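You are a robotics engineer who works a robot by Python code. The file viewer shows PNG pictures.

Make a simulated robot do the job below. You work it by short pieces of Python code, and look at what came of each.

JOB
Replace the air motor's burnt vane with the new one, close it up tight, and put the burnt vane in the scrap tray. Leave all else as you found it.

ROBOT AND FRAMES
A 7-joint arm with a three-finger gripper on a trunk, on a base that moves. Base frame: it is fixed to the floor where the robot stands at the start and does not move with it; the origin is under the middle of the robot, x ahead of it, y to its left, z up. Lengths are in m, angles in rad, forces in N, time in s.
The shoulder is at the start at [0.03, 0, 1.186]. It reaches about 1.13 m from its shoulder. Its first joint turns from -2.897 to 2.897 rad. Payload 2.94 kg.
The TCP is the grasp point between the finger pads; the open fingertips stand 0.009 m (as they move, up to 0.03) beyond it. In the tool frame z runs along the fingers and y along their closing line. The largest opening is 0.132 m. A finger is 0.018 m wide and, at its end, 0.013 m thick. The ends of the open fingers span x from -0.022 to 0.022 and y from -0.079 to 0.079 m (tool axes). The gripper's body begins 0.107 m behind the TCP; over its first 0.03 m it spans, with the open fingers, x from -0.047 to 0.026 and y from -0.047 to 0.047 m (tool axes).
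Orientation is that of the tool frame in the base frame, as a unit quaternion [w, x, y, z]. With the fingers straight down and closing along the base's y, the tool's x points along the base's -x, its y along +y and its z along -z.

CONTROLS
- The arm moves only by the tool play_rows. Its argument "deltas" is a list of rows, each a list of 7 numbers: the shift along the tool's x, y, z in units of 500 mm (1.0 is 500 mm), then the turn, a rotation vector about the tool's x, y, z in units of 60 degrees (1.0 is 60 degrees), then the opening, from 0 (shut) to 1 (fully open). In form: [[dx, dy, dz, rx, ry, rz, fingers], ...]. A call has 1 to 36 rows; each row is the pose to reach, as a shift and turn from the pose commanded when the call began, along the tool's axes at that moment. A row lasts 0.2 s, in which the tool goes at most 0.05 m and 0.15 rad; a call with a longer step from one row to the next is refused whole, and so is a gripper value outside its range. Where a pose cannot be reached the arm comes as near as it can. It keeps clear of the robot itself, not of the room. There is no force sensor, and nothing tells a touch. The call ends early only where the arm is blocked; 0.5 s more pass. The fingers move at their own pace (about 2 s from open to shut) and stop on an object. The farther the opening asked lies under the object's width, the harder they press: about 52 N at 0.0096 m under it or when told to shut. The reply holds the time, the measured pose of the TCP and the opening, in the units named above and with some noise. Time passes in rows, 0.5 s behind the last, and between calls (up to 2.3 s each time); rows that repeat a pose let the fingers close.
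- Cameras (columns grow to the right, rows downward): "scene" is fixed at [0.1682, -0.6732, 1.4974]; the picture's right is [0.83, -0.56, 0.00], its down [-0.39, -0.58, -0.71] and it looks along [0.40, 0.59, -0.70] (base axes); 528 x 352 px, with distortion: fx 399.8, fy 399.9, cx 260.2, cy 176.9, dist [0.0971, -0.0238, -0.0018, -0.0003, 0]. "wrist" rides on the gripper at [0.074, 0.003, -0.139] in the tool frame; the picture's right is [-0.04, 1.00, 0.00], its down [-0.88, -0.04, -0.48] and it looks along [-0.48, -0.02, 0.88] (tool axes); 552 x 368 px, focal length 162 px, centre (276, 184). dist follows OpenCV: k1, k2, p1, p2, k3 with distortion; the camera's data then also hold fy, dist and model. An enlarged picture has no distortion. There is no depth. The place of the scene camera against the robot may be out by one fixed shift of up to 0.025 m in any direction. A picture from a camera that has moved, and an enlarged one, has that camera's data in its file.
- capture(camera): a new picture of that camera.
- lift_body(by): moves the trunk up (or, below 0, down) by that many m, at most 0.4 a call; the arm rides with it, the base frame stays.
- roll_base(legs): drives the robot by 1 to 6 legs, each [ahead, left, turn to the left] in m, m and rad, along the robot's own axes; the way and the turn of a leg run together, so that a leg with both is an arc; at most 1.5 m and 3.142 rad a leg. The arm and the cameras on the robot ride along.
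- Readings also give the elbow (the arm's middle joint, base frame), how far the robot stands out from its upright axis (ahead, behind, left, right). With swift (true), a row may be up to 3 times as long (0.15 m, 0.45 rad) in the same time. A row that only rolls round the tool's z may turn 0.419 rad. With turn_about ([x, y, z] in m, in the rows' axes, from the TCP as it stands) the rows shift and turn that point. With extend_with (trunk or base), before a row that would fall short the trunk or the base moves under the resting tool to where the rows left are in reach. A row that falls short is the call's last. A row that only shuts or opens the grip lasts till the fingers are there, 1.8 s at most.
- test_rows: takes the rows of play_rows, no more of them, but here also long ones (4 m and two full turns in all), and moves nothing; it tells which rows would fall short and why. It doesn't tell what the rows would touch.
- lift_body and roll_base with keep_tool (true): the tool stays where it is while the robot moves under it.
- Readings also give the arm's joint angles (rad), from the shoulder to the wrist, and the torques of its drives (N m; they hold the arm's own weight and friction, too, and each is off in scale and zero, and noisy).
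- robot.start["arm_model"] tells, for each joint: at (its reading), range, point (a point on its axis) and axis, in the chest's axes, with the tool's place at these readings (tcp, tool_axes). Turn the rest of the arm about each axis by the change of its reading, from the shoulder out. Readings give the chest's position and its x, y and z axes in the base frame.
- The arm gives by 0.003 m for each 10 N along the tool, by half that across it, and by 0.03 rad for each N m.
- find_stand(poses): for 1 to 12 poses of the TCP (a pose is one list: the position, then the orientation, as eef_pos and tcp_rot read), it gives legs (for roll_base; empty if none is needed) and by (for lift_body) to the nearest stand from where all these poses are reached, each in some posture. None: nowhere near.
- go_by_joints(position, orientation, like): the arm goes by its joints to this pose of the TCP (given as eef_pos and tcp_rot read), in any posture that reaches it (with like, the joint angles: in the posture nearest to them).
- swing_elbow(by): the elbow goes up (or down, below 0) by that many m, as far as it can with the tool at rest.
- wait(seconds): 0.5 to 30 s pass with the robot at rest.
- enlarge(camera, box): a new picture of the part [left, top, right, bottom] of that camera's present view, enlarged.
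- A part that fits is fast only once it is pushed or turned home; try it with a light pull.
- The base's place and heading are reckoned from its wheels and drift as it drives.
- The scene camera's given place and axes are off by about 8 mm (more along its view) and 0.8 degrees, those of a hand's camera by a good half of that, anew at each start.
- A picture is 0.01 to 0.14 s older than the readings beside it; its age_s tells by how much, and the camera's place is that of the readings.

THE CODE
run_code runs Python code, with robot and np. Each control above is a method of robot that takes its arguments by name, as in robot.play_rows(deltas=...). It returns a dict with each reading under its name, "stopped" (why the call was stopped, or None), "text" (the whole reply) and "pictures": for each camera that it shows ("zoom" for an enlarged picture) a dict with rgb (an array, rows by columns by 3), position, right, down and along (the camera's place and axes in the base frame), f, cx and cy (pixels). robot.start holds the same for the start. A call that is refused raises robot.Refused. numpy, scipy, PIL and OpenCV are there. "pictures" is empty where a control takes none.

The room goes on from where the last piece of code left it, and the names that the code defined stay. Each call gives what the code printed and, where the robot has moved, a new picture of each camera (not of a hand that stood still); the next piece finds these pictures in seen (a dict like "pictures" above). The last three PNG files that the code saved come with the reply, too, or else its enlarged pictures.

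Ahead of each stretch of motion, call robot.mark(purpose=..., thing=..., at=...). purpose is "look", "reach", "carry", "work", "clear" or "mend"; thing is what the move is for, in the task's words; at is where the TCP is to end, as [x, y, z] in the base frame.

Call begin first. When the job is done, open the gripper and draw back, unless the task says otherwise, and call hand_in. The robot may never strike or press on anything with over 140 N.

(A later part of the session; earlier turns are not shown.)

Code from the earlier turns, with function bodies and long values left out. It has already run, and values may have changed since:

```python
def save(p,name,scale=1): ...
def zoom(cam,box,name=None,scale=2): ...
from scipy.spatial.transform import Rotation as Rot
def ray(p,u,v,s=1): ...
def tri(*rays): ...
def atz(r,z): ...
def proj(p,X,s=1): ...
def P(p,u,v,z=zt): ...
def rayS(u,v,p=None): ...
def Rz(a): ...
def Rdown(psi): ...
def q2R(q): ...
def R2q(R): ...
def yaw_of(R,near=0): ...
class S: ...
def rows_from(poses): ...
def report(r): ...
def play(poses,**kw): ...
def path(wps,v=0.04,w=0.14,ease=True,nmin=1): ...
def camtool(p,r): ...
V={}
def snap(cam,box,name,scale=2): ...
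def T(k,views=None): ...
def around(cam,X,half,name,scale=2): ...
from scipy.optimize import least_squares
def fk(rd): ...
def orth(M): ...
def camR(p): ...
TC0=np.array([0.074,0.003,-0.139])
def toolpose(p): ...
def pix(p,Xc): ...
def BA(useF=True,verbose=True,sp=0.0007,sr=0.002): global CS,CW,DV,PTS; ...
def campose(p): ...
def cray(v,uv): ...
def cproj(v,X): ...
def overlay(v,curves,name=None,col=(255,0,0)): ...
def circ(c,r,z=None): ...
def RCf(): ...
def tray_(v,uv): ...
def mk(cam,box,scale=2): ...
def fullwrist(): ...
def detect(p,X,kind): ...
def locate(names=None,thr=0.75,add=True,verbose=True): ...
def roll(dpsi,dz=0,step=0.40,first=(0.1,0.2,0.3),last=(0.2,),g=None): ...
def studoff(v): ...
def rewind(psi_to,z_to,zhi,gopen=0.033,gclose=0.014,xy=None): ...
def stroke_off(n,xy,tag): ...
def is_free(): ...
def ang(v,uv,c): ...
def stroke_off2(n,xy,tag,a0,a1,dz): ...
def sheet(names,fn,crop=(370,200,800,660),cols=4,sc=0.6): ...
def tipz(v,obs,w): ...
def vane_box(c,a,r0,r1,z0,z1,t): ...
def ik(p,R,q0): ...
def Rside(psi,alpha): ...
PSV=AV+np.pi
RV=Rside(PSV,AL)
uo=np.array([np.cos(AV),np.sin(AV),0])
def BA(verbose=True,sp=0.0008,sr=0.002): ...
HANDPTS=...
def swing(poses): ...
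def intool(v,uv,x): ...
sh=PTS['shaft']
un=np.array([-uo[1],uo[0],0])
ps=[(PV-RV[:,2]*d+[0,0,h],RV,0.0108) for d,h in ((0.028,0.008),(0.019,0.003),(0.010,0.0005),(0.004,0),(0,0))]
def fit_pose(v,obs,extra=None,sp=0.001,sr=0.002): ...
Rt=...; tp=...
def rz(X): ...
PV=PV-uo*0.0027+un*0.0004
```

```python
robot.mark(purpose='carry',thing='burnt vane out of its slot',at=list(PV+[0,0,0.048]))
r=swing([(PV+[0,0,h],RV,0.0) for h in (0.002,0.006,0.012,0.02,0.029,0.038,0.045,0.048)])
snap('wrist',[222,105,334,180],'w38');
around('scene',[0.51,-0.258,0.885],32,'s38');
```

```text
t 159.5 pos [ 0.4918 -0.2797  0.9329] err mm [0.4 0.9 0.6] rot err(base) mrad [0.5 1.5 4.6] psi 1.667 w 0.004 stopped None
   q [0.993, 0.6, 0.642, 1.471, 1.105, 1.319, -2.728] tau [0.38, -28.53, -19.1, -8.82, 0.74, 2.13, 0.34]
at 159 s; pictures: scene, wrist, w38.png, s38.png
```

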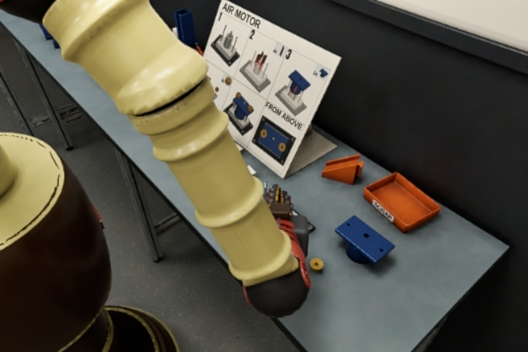

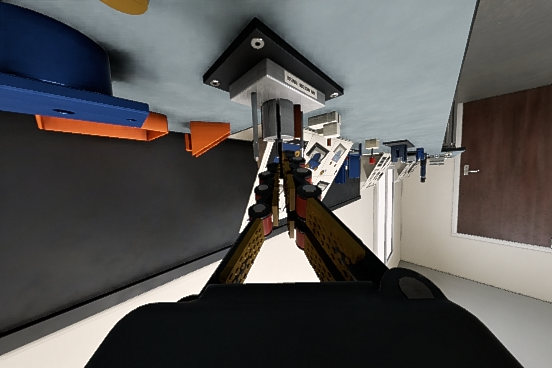

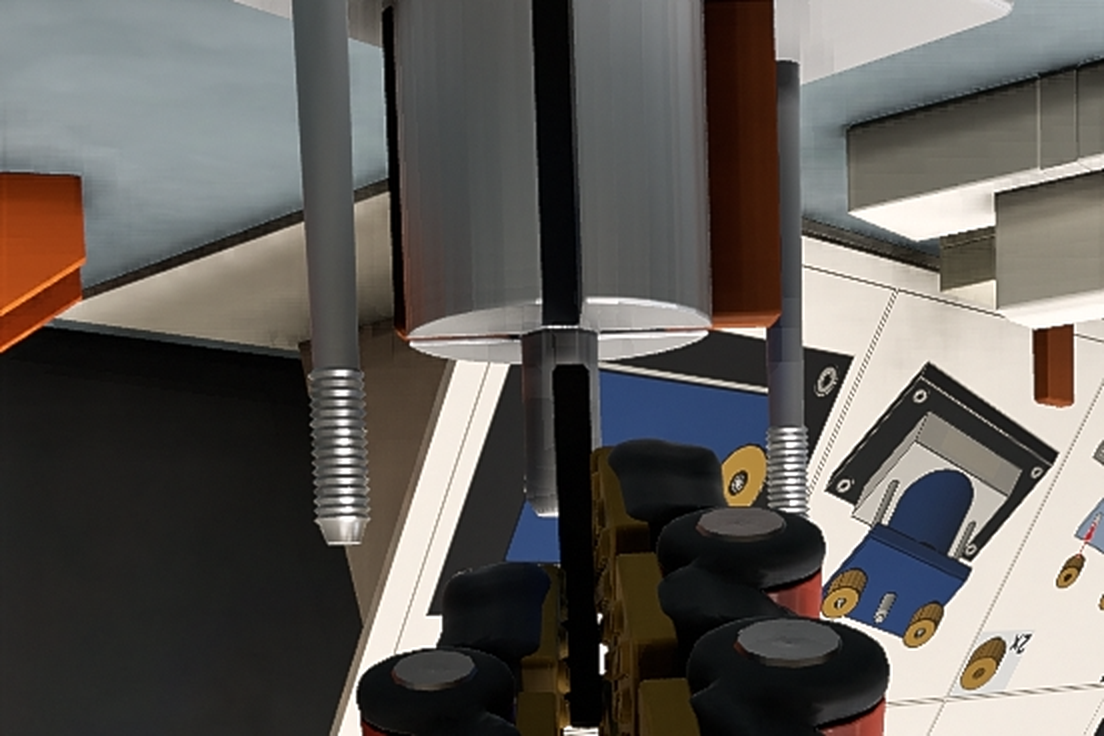

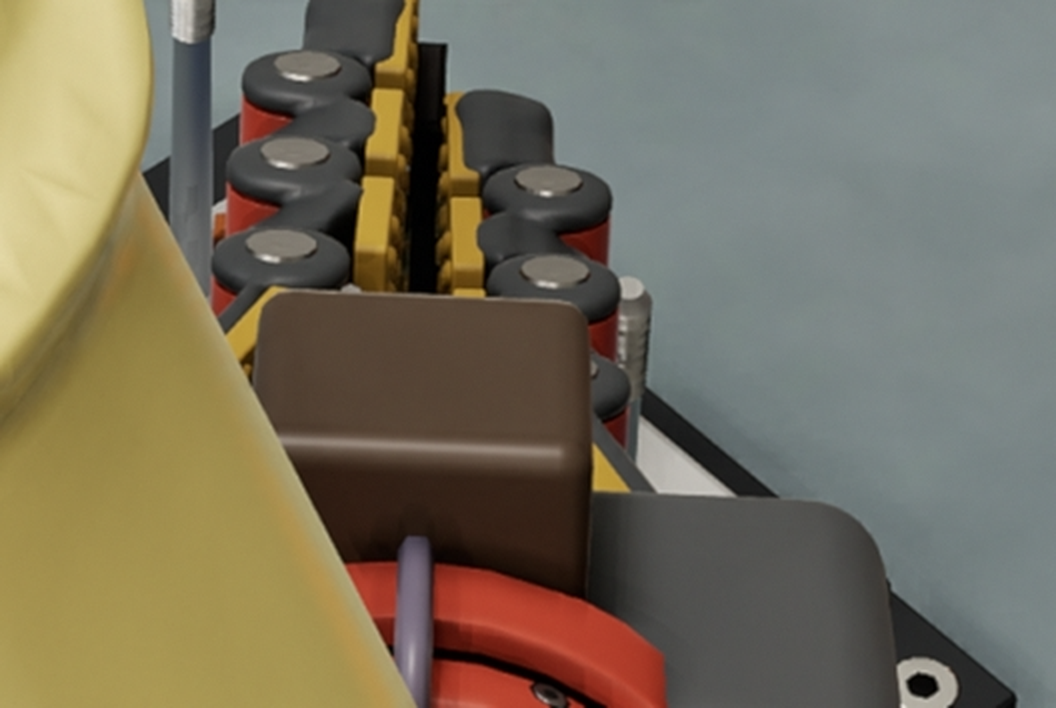

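```python
VC=np.array([RV.T@(np.array([sh[0],sh[1],z])+uo*rr-PV) for rr in (0.0128,0.0275) for z in (0.844,0.882)]); print(VC)
RT=Rot.from_rotvec([0,-np.radians(10),0]).as_matrix()@Rdown(1.52)
low=(VC@RT.T); PT=np.array([0.748,-0.355,0.8235-low[:,2].min()]); print(RT[:,2],PT,PT+low)
from scipy.interpolate import PchipInterpolator
def flow(wps,R1,g1=None,v=0.04,w=0.14,rspan=(0,1),gspan=(0,1),nmin=2,tail=()):
    P_=np.array([S.p]+[np.array(x,float) for x in wps]); c=np.concatenate([[0],np.cumsum(np.linalg.norm(np.diff(P_,axis=0),axis=1))]); L=c[-1]
    f=PchipInterpolator(c/L,P_); rv=Rot.from_matrix(R1@S.R.T).as_rotvec() if not np.isscalar(R1) else np.array([0,0,R1-S.psi]); g1=S.g if g1 is None else g1
    ss=np.linspace(0,1,401); rf=np.clip((ss-rspan[0])/(rspan[1]-rspan[0]),0,1)
    cost=np.concatenate([[0],np.cumsum(np.maximum(np.linalg.norm(np.diff(f(ss),axis=0),axis=1)/v,np.diff(rf)*np.linalg.norm(rv)/w))])
    n=max(int(np.ceil(cost[-1]+1.0)),nmin); sp=np.ones(n); sp[0]=0.5; sp[-1]=0.5
    out=[]
    for t in np.cumsum(sp)/sp.sum()*cost[-1]:
        s=np.interp(t,cost,ss); a=np.interp(s,ss,rf); b=np.clip((s-gspan[0])/(gspan[1]-gspan[0]),0,1)
        out.append((f(s),Rot.from_rotvec(rv*a).as_matrix()@S.R,S.g+(g1-S.g)*b))
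    return out
ps=flow([PV+[-0.002,-0.008,0.085],[0.57,-0.325,0.985],[0.69,-0.352,0.965],PT+[-0.003,0,0.035]],RT,v=0.04,rspan=(0.03,0.92))+[(PT+[0,0,0.012],RT,0.0),(PT,RT,0.0)]
for p,R,g in ps:
    W=p+HANDPTS@R.T; U=p+VC@R.T; print(p,'cam low',W[:4][W[:4,2].argmin()],'tip low',W[4:7][W[4:7,2].argmin()],'vane low',U[U[:,2].argmin()])
print(robot.test_rows(deltas=rows_from(ps))['text'])
robot.mark(purpose='carry',thing='burnt vane to the scrap tray',at=list(PT))
r=swing(ps)
snap('wrist',[200,100,360,207],'w39');
around('scene',[0.755,-0.36,0.84],45,'s39');
around('scene',[0.515,-0.248,0.87],24,'s39r');
```

```text
[[ 0.0229  0.0002  0.0475]
 [-0.0118  0.0002  0.0321]
 [ 0.0289  0.0002  0.0341]
 [-0.0058  0.0002  0.0187]]
[ 0.1736  0.     -0.9848] [ 0.748  -0.355   0.8705] [[ 0.7549 -0.3779  0.8235]
 [ 0.754  -0.3432  0.839 ]
 [ 0.7523 -0.3838  0.8367]
 [ 0.7514 -0.3492  0.8522]]
[ 0.4898 -0.2834  0.9519] cam low [ 0.3589 -0.4235  0.9246] tip low [ 0.4851 -0.2574  0.919 ] vane low [ 0.5103 -0.2573  0.9109]
[ 0.4919 -0.2922  0.9729] cam low [ 0.3875 -0.4124  0.9661] tip low [ 0.485  -0.2708  0.9371] vane low [ 0.51   -0.2706  0.9283]
[ 0.5194 -0.3066  0.9808] cam low [ 0.4212 -0.4316  0.9926] tip low [ 0.5105 -0.2903  0.9429] vane low [ 0.5351 -0.29    0.9333]
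[ 0.5566 -0.3206  0.9846] cam low [ 0.465  -0.4477  1.0143] tip low [ 0.5459 -0.3095  0.9453] vane low [ 0.5703 -0.3092  0.935 ]
[ 0.5895 -0.3308  0.9843] cam low [ 0.5055 -0.4573  1.0328] tip low [ 0.5773 -0.3253  0.9443] vane low [ 0.6014 -0.3252  0.9332]
[ 0.6234 -0.3399  0.9807] cam low [ 0.5473 -0.4631  1.0474] tip low [ 0.6099 -0.3401  0.9407] vane low [ 0.6336 -0.3403  0.9289]
[ 0.6568 -0.3473  0.9744] cam low [ 0.589  -0.4645  1.0585] tip low [ 0.6423 -0.3533  0.9352] vane low [ 0.6656 -0.3537  0.9228]
[ 0.6866 -0.3517  0.9662] cam low [ 0.6272 -0.4604  1.0665] tip low [ 0.6714 -0.3633  0.9285] vane low [ 0.6945 -0.3643  0.9155]
[ 0.7118 -0.3536  0.9506] cam low [ 0.6607 -0.4513  1.0657] tip low [ 0.6963 -0.3707  0.9152] vane low [ 0.719  -0.3721  0.9017]
[ 0.7344 -0.3548  0.9225] cam low [ 0.6895 -0.4428  1.0476] tip low [ 0.7189 -0.3758  0.8893] vane low [ 0.7414 -0.3777  0.8755]
[ 0.745  -0.355   0.9055] cam low [ 0.7001 -0.443   1.0307] tip low [ 0.7294 -0.376   0.8723] vane low [ 0.7519 -0.3779  0.8585]
[ 0.748  -0.355   0.8825] cam low [ 0.7031 -0.443   1.0077] tip low [ 0.7324 -0.376   0.8493] vane low [ 0.7549 -0.3779  0.8355]
[ 0.748  -0.355   0.8705] cam low [ 0.7031 -0.443   0.9957] tip low [ 0.7324 -0.376   0.8373] vane low [ 0.7549 -0.3779  0.8235]
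every row is in reach
t 162.6 pos [ 0.7459 -0.3545  0.8709] err mm [-2.1  0.5  0.4] rot err(base) mrad [-3.  -2.5 -0.6] psi 1.667 w 0.004 stopped None
   q [0.489, 0.88, 0.372, 0.974, 0.12, 0.756, -2.091] tau [1.13, -36.56, -24.69, -14.19, 0.19, -0.1, 0.28]
at 163 s; pictures: scene, wrist, w39.png, s39.png, s39r.png
```

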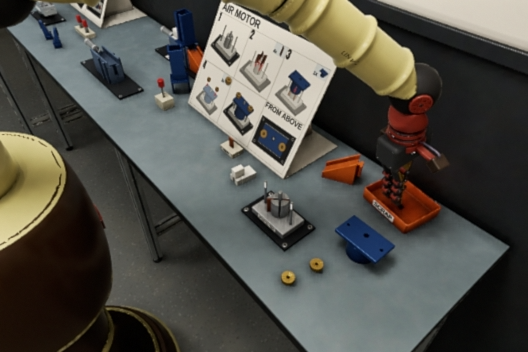

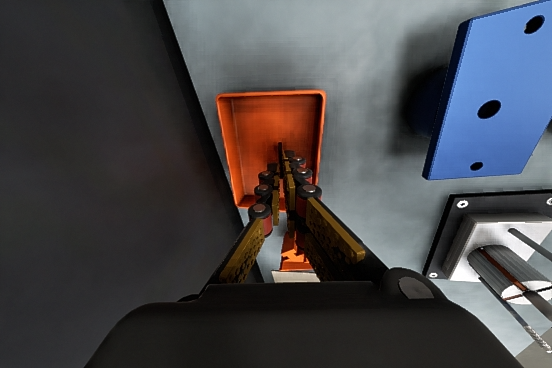

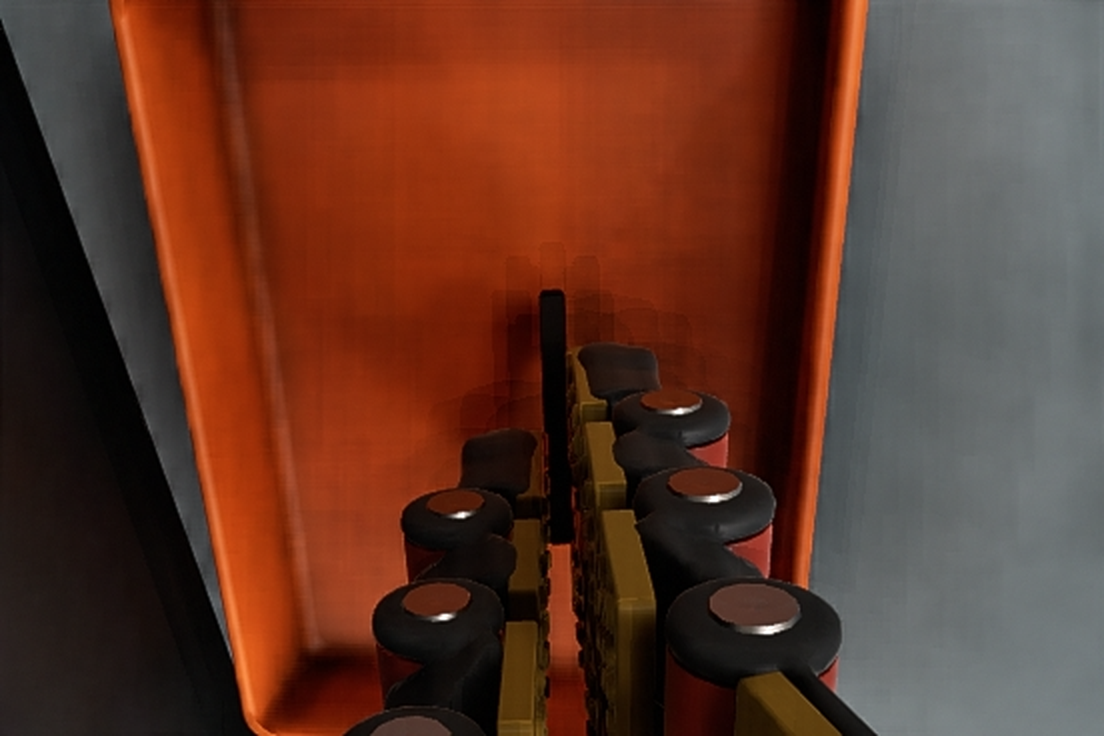

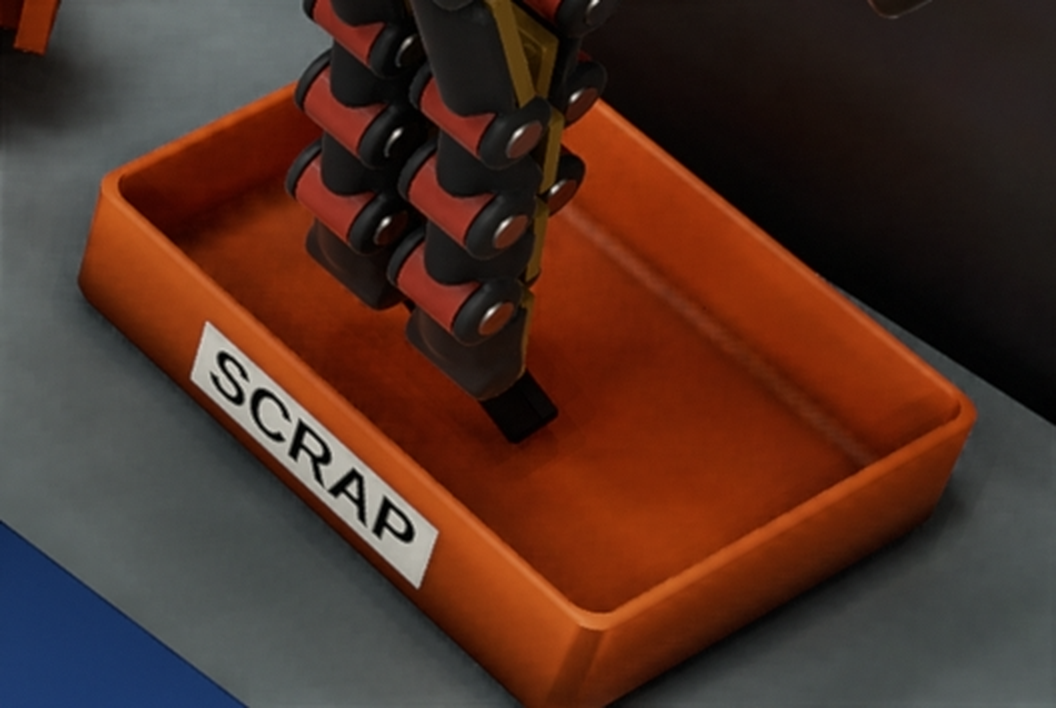

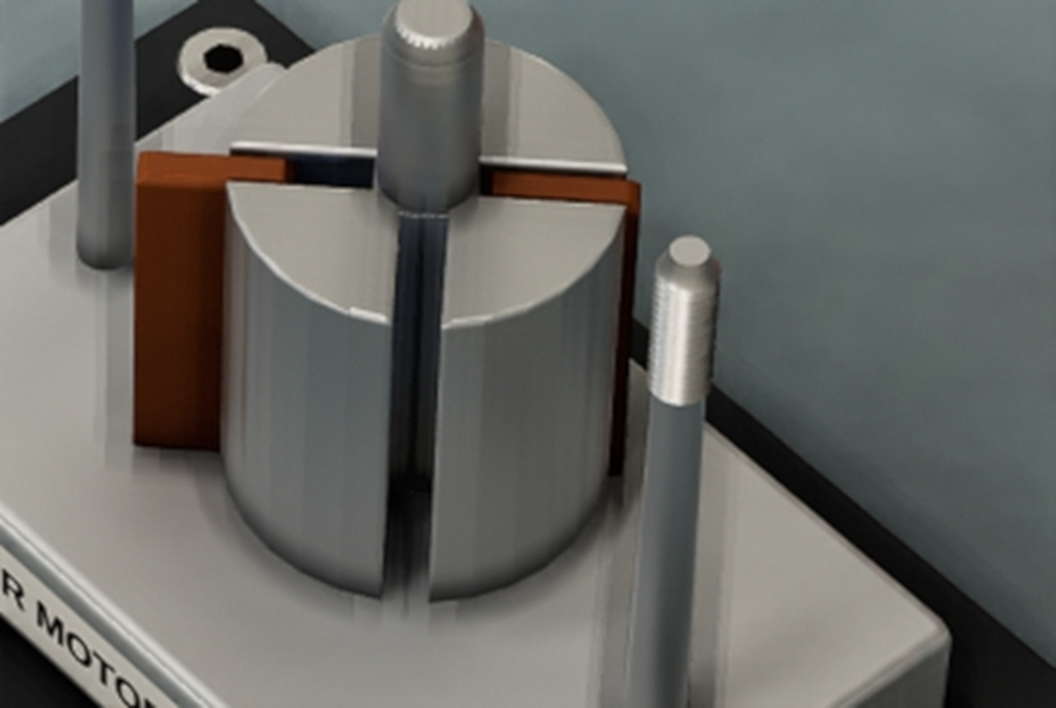

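```python
around('wrist',[0.52,-0.243,0.875],46,'w39r');
cs_={'-+':[('zv',(416,212)),('w21v',(279,481)),('w28v',(431,634))],'--':[('zv',(479,263)),('w21v',(386,444)),('w28v',(424,579))],'+-':[('zv',(499,252)),('w21v',(366,414)),('w28v',(401,580))],'++':[('zv',(434,204)),('w21v',(257,452)),('w28v',(409,635))]}
C={}
for k,o in cs_.items(): C[k],e=tri(*[cray(v,uv) for v,uv in o]); print(k,C[k],e)
NV=sum(C.values())/4
h1,e1=tri(cray('zv',(478,523)),cray('w21v',(751,456)),cray('w28v',(517,374))); h2,e2=tri(cray('zv',(266,348)),cray('w21v',(428,561)),cray('w28v',(538,561))); print(h1,e1,h2,e2)
TV=np.arctan2(-(h2-h1)[0],(h2-h1)[1]); print('new vane top',NV,'yaw',TV)
robot.mark(purpose='clear',thing='burnt vane in the scrap tray',at=list(PT+[-0.008,0,0.06]))
r=swing([(PT,RT,0.014),(PT+[-0.002,0,0.012],RT,0.014),(PT+[-0.006,0,0.036],RT,0.014),(PT+[-0.012,0,0.062],RT,0.014)])
snap('wrist',[215,95,345,182],'w40');
around('scene',[0.755,-0.36,0.84],45,'s40');
```

```text
-+ [0.5536 0.0174 0.8619] [0.0004, 0.0003, 0.0007]
-- [0.555  0.0025 0.8617] [0.0004, 0.0005, 0.0008]
+- [0.5588 0.0028 0.8617] [0.0004, 0.0006, 0.0008]
++ [0.5573 0.0184 0.8613] [0.0007, 0.0003, 0.0009]
[ 0.5409 -0.0171  0.8336] [0.0005, 0.0001, 0.0005] [0.5361 0.0339 0.834 ] [0.0007, 0.0003, 0.0009]
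new vane top [0.5562 0.0103 0.8616] yaw 0.09516570107558735
t 164.9 pos [ 0.7347 -0.3533  0.9337] err mm [-1.3  1.7  1.2] rot err(base) mrad [-1.6 -1.1 -0.5] psi 1.667 w 0.0139 stopped None
   q [0.496, 0.766, 0.368, 1.04, 0.117, 0.808, -2.091] tau [0.46, -35.44, -24.36, -14.88, 0.14, -0.15, 0.33]
at 165 s; pictures: scene, wrist, w39r.png, w40.png, s40.png
```

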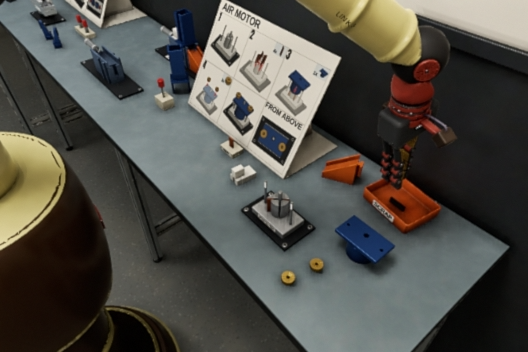

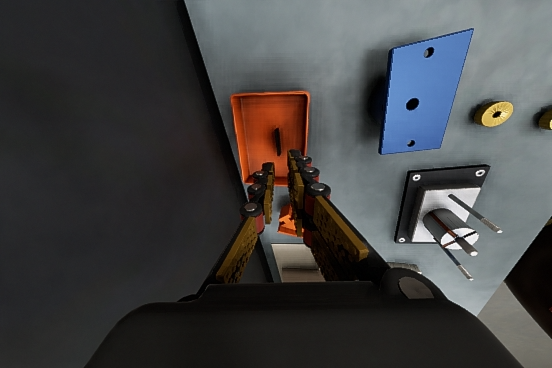

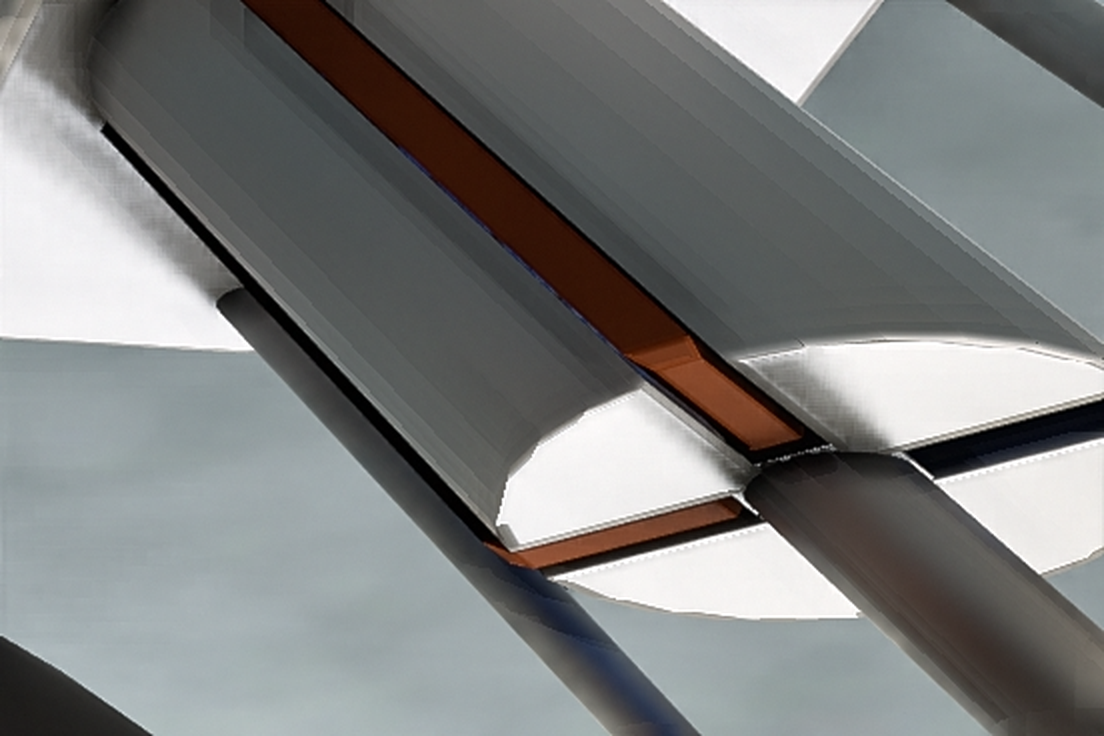

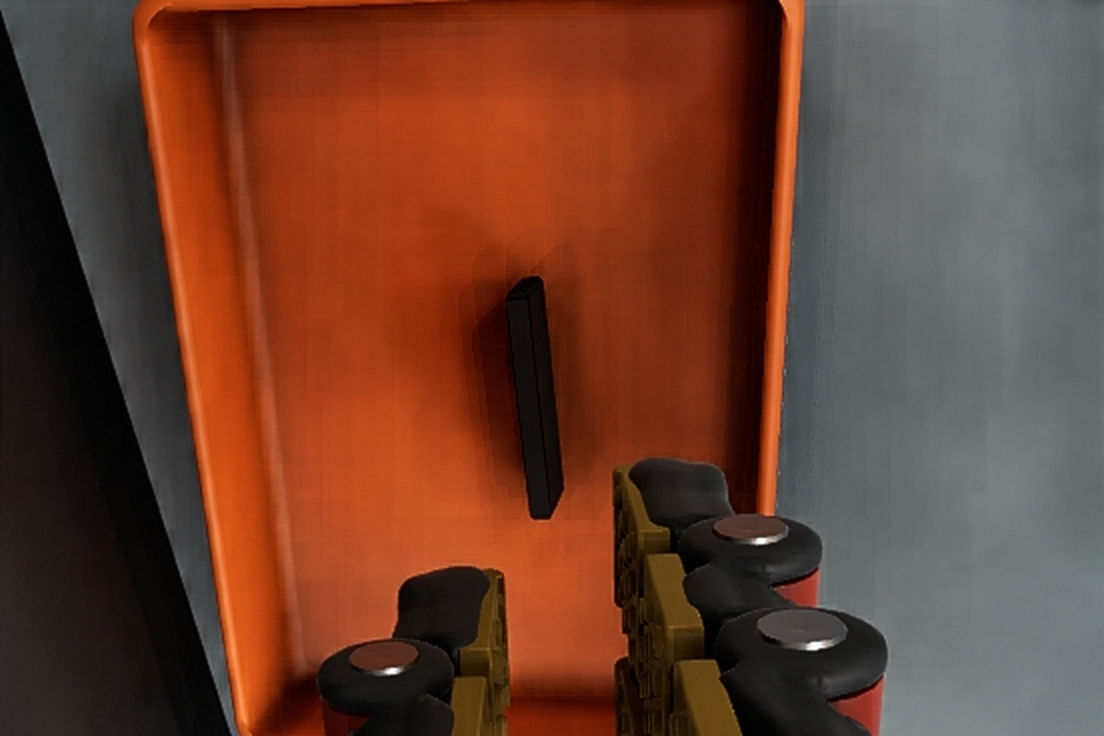

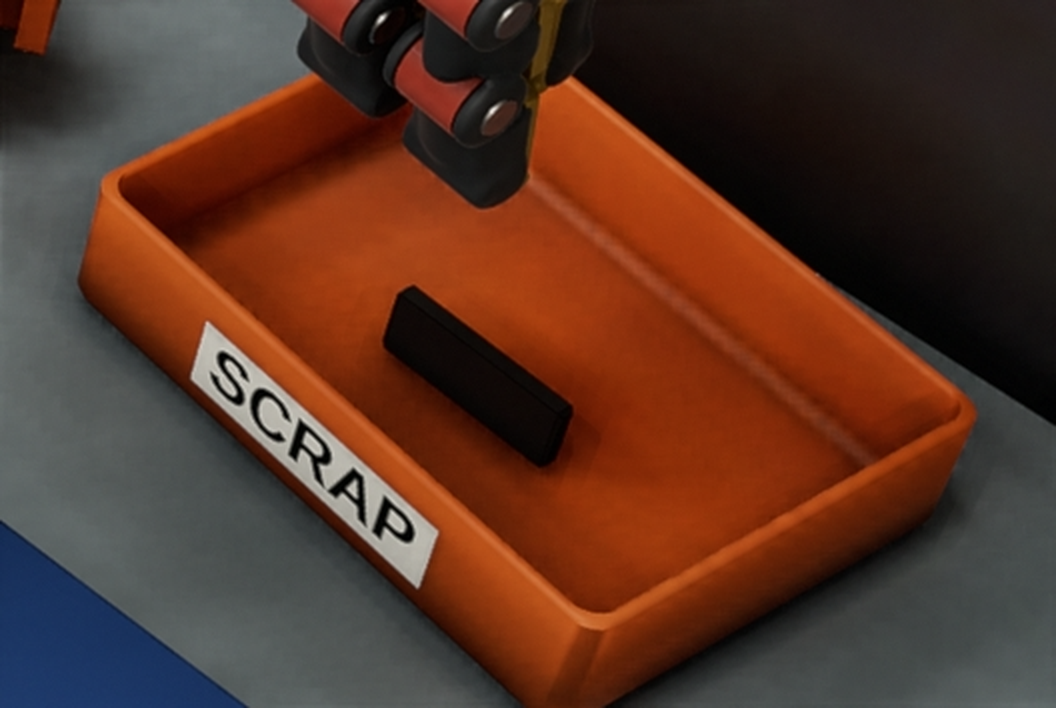

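```python
PSN=TV+np.pi/2; RN=Rdown(PSN)
PN=np.array([NV[0],NV[1],0.8816])+RN[:,0]*0.0097+[0.0006,-0.0005,0]
ps=flow([[0.66,-0.32,0.965],[0.555,-0.22,0.975],[0.535,-0.10,0.96],[0.552,-0.02,0.93],PN+[0,0,0.022]],RN,g1=0.016,v=0.045,rspan=(0,0.5))
for p,R,g in ps: print(p)
print(robot.test_rows(deltas=rows_from(ps))['text'])
robot.mark(purpose='reach',thing='new vane',at=list(PN))
r=swing(ps); S.psi=PSN
snap('wrist',[232,125,324,186.3],'w41');
around('scene',NV+[0,0,0.003],26,'s41');
```

```text
[ 0.7174 -0.3486  0.9424]
[ 0.6806 -0.3319  0.9595]
[ 0.6437 -0.3096  0.9673]
[ 0.6081 -0.2842  0.9713]
[ 0.576  -0.2544  0.974 ]
[ 0.554  -0.2168  0.975 ]
[ 0.5433 -0.1744  0.9719]
[ 0.5367 -0.1314  0.9657]
[ 0.5356 -0.0883  0.9575]
[ 0.5443 -0.0473  0.9446]
[ 0.5542 -0.0116  0.9218]
[0.5577 0.0001 0.9036]
every row is in reach
t 168.6 pos [ 0.5578 -0.0003  0.9035] err mm [ 0.1 -0.4 -0.1] rot err(base) mrad [-2.6 -5.8 -3.2] psi 1.667 w 0.0149 stopped None
   q [0.0, 0.283, 0.642, 1.655, -0.005, 0.555, -1.658] tau [0.93, -24.82, -20.08, -10.81, -0.04, 0.17, 0.23]
at 169 s; pictures: scene, wrist, w41.png, s41.png
```

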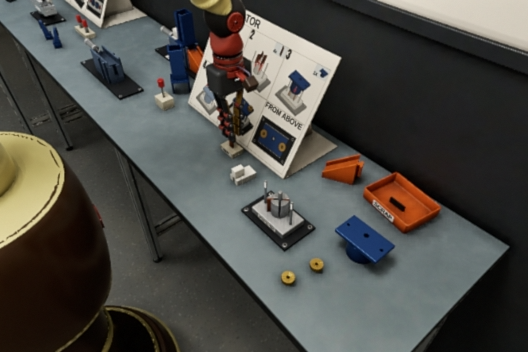

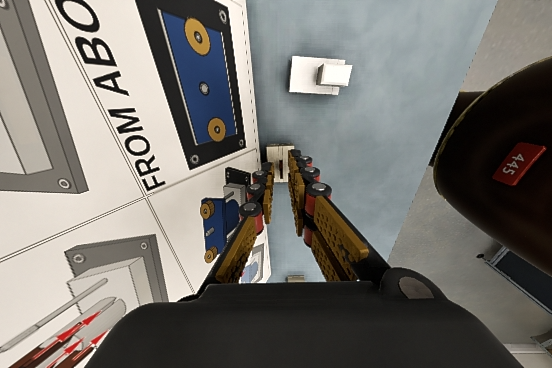

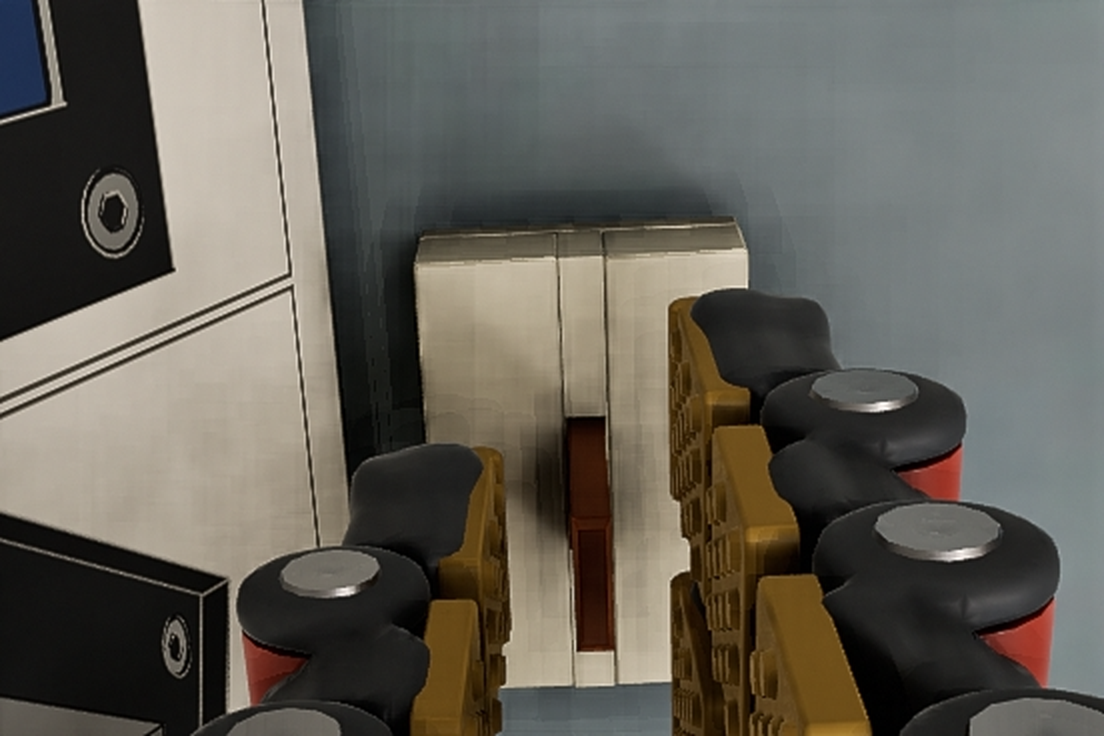

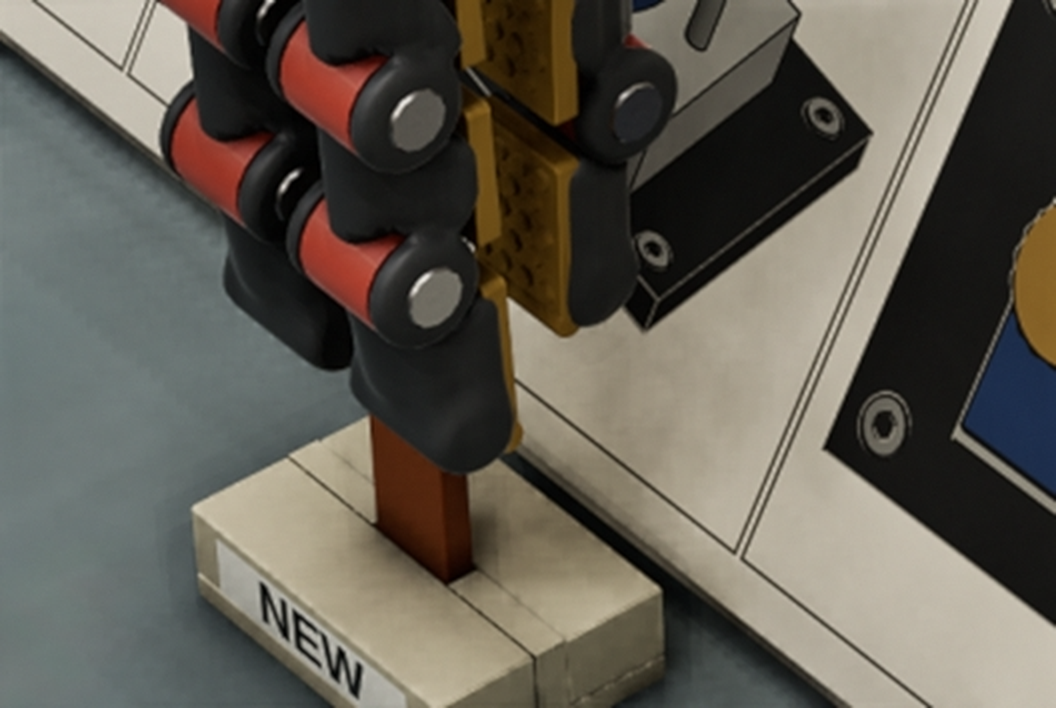

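```python
h3,e3=tri(cray('zv',(671,418)),cray('w21v',(576,188)),cray('w28v',(323,380)))
tp,Rt=fit_pose('w41',[(C['+-'],(571,519)),(C['--'],(611,517)),(C['++'],(577,651)),(C['-+'],(615,650)),(h1,(748,251)),(h3,(415,265))],[('s41',(0.022,0.0078,0.0277),(518,450)),('s41',(0.009,-0.0078,0.0277),(562,335))])
for k in C: print(k,Rt.T@(C[k]-tp))
o,d=tray_('w41',(591,518)); o2,d2=tray_('w41',(596,650))
for z in (0.041,0.042,0.043,0.044): print(z,atz((o,d),z),atz((o2,d2),z))
```

```text
res [-0.1 -0.6 -0.8  0.2 -0.4  0.   0.7 -1.3 -0.1 -0.9 -0.1  2.7 -0.6  1.1  0.  -1.2 -0.8  0.   1.5 -2.5 -0.3  0.3]
true-cmd [-0.1 -0.6 -0.9] [-1.4 -3.  -1.8]
-+ [-0.0183  0.0024  0.0408]
-- [-0.0033  0.0024  0.041 ]
+- [-0.0033 -0.0014  0.041 ]
++ [-0.0189 -0.0014  0.0414]
0.041 [-0.0035  0.0004  0.041 ] [-0.018   0.0005  0.041 ]
0.042 [-0.0039  0.0005  0.042 ] [-0.0185  0.0006  0.042 ]
0.043 [-0.0043  0.0005  0.043 ] [-0.019   0.0006  0.043 ]
0.044 [-0.0048  0.0005  0.044 ] [-0.0195  0.0006  0.044 ]
at 169 s; pictures: none, as the robot has not moved
```

```python
PN2=np.array([S.p[0],S.p[1],0.8812])+RN[:,0]*(-0.0018)+RN[:,1]*0.0004
r=play([(PN2+[0,0,0.014],RN,0.012),(PN2+[0,0,0.005],RN,0.012),(PN2,RN,0.012),(PN2,RN,0.0)])
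snap('wrist',[232,125,324,186.3],'w42');
around('scene',NV+[0,0,-0.004],26,'s42');
```

```text
t 170.7 pos [0.5576 0.0021 0.8819] err mm [0.5 0.2 0.7] rot err(base) mrad [-4.3  1.2 -3.2] psi 1.666 w 0.0038 stopped None
   q [-0.003, 0.337, 0.625, 1.662, -0.009, 0.513, -1.651] tau [1.13, -24.67, -19.34, -10.7, -0.01, 0.07, 0.27]
at 171 s; pictures: scene, wrist, w42.png, s42.png
```

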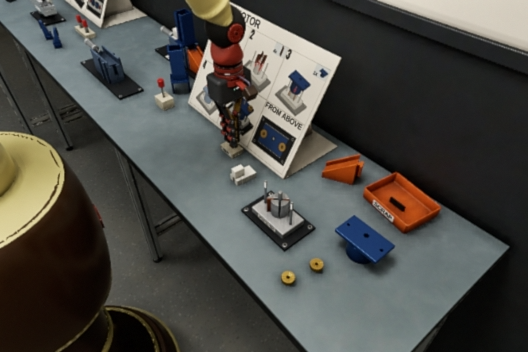

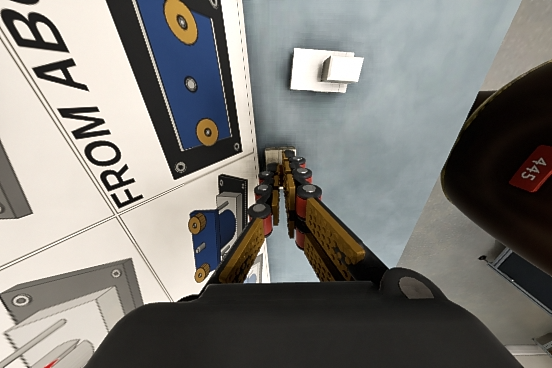

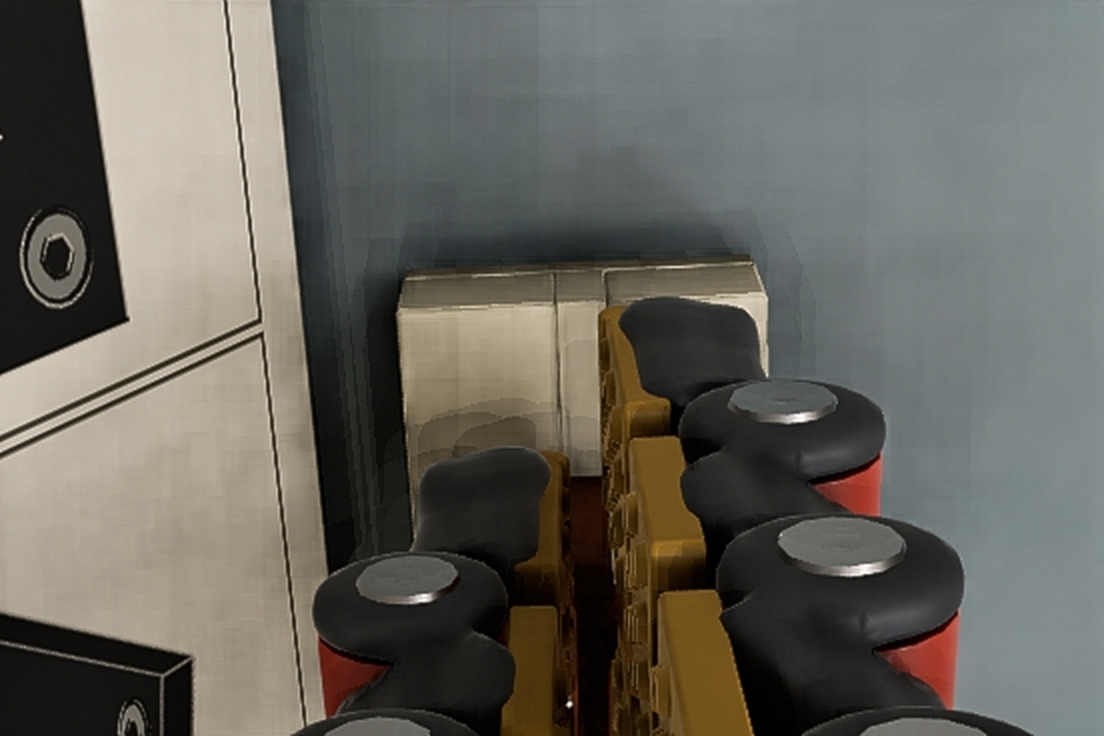

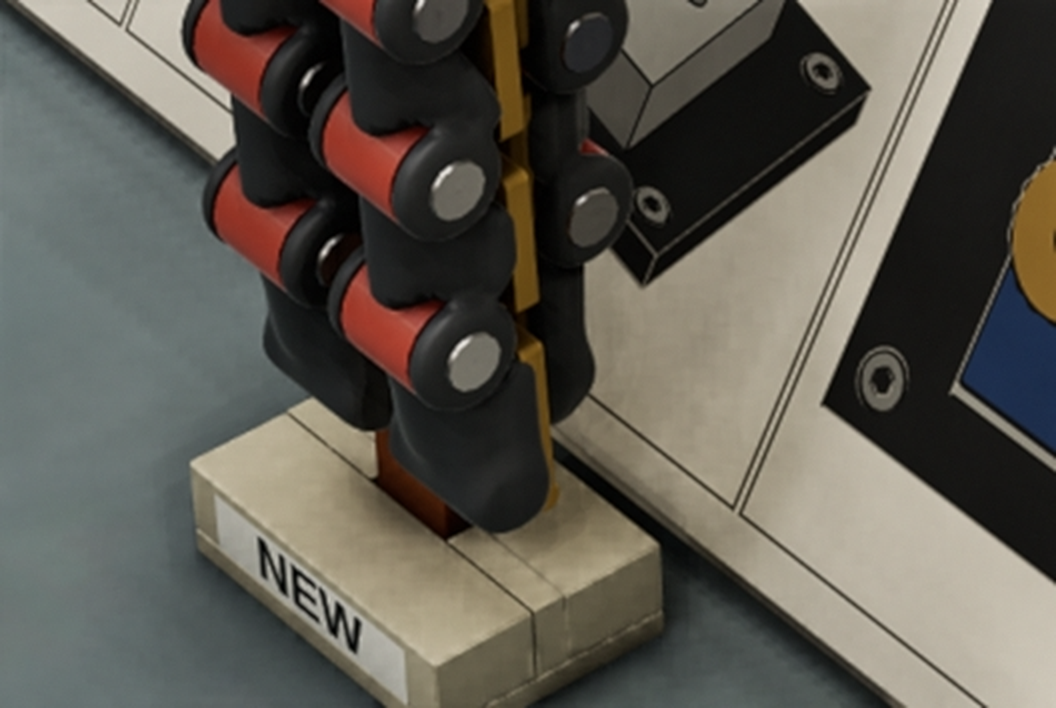

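```python
tp,Rt=fit_pose('w42',[(h1,(768,292)),(h3,(398,311))],[('s42',(0.022,0.0022,0.0267),(555,506))])
for k in C: print(k,Rt.T@(C[k]-tp))
PS=np.array([sh[0],sh[1],0.0])
robot.mark(purpose='carry',thing='new vane to the empty slot',at=[0.5023,-0.2664,0.912])
r=play([(PN2+[0,0,h],RN,0.0) for h in (0.002,0.007,0.013,0.021,0.03)])
snap('wrist',[232,125,324,186.3],'w43');
around('scene',NV+[0,0,0.008],26,'s43');
```

```text
res [ 0.2 -0.7 -0.8 -0.  -0.  -0.1  0.2  0.1 -0.4 -0.2  0.3 -0.6]
true-cmd [ 0.4 -0.6 -0.7] [-3.   1.  -1.9]
-+ [-0.0165  0.0023  0.0186]
-- [-0.0015  0.0024  0.0189]
+- [-0.0015 -0.0014  0.0189]
++ [-0.0171 -0.0015  0.0192]
t 172.1 pos [0.5576 0.0036 0.9115] err mm [0.5 1.7 0.3] rot err(base) mrad [-4.3  1.2 -3.2] psi 1.666 w 0.0038 stopped None
   q [-0.007, 0.291, 0.602, 1.681, -0.009, 0.562, -1.649] tau [0.25, -23.91, -19.72, -10.8, -0.11, 0.13, 0.26]
at 172 s; pictures: scene, wrist, w43.png, s43.png
```

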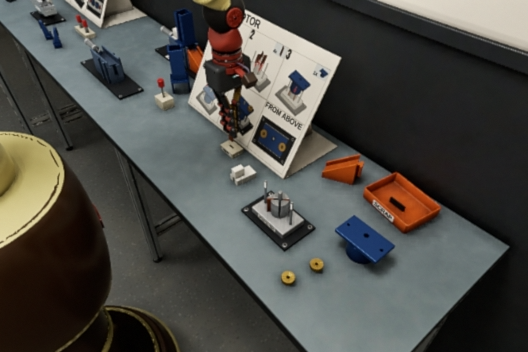

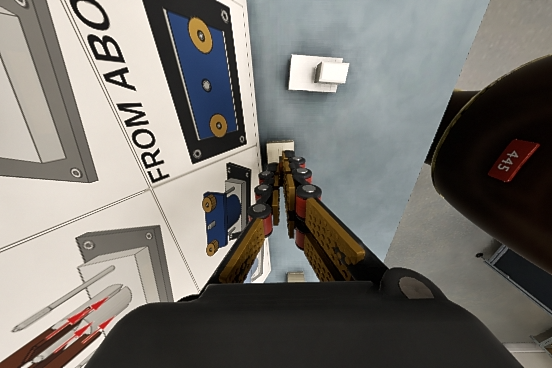

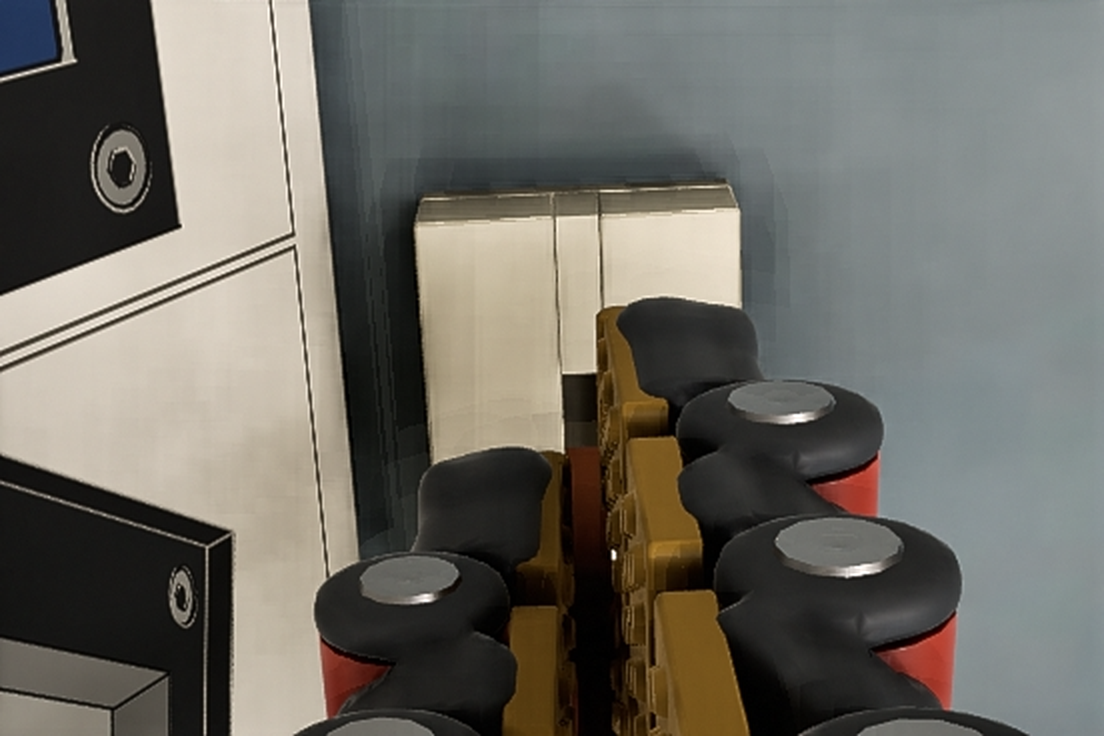

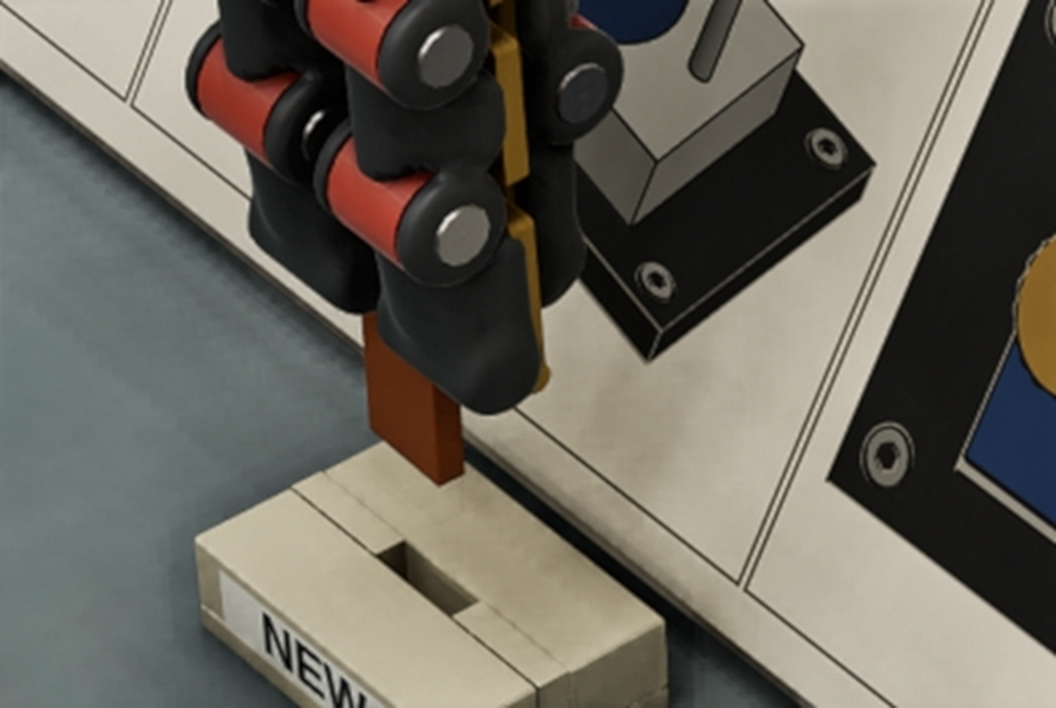

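```python
ZR=0.8822; ZA=0.8440
sp_=[atz(cray('s39r',uv),z) for uv,z in (((391,322),ZR-0.0003),((443,326),ZR-0.0003),((399,215),ZR),((447,215),ZR),((383,596),ZA),((430,601),ZA))]
shS=atz(cray('s35',(451,90)),sh[2]); print('shaft by scene',shS,sh)
for X in sp_: print(rz(X))
print('side slots',rz(atz(cray('s39r',(229,163)),ZR)),rz(atz(cray('s39r',(626,187)),ZR)))
o,d=tray_('w43',(586,448)); print('vane bottom outer',atz((o,d),0.057))
RS_=Rdown(PSV)
PSL=np.array([sh[0],sh[1],0.948])+uo*0.0284-un*0.0004+[0.0005,-0.0005,0]
ps=flow([[0.545,-0.02,0.955],[0.505,-0.12,0.985],[0.488,-0.215,0.985],[0.496,-0.258,0.968],PSL],PSV,v=0.04,rspan=(0.05,0.9))
for p,R,g in ps: print(p,p+R@np.array([-0.009,0,0.057]))
r=play(ps)
tp,Rt=locate(['scr++','scr+-','scr-+','scr--','studL','studR'],thr=0.7)
snap('wrist',[232,125,324,186.3],'w44');
around('scene',[0.508,-0.259,0.888],22,'s44');
```

```text
shaft by scene [ 0.5204 -0.2436  0.9041] [ 0.5203 -0.2436  0.9041]
[18.  -2.5  0. ]
[18.2  2.3  0. ]
[ 4.8 -2.2  0.3]
[4.5 2.3 0.3]
[ 19.2  -2.1 -37.9]
[ 19.5   2.4 -37.9]
side slots [ -0.9 -18.4   0.3] [-0.2 19.1  0.3]
vane bottom outer [-0.0023  0.0003  0.057 ]
[ 0.5536 -0.0037  0.9284] [0.5527 0.0052 0.8714]
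[ 0.5434 -0.0231  0.9573] [ 0.5436 -0.0141  0.9003]
[ 0.5292 -0.0535  0.9724] [ 0.5302 -0.0446  0.9154]
[ 0.5156 -0.0866  0.9815] [ 0.5175 -0.0778  0.9245]
[ 0.5046 -0.1216  0.985 ] [ 0.5073 -0.113   0.928 ]
[ 0.4958 -0.1574  0.985 ] [ 0.4994 -0.1491  0.928 ]
[ 0.4893 -0.1937  0.985 ] [ 0.4937 -0.1859  0.928 ]
[ 0.4892 -0.2303  0.9827] [ 0.4943 -0.2229  0.9257]
[ 0.4973 -0.2605  0.9646] [ 0.5029 -0.2534  0.9076]
[ 0.5029 -0.2662  0.948 ] [ 0.5085 -0.2591  0.891 ]
t 175.3 pos [ 0.503  -0.2638  0.9495] err mm [0.1 2.4 1.5] rot err(base) mrad [-3.5  2.7 -1.9] psi 0.902 w 0.0038 stopped None
   q [0.511, 0.269, 0.56, 1.655, -0.003, 0.654, -1.41] tau [-0.18, -23.98, -19.32, -11.53, -0.01, 0.07, 0.3]
  locate [('scr+-', 0.8, 0.3), ('scr-+', 0.78, 0.9), ('scr--', 0.86, 1.2)]
  true [ 0.5029 -0.265   0.9494] true-cmd mm [-0.1  1.1  1.4] rot mrad [-1.3  2.8 -0.3]
at 175 s; pictures: scene, wrist, w44.png, s44.png
```

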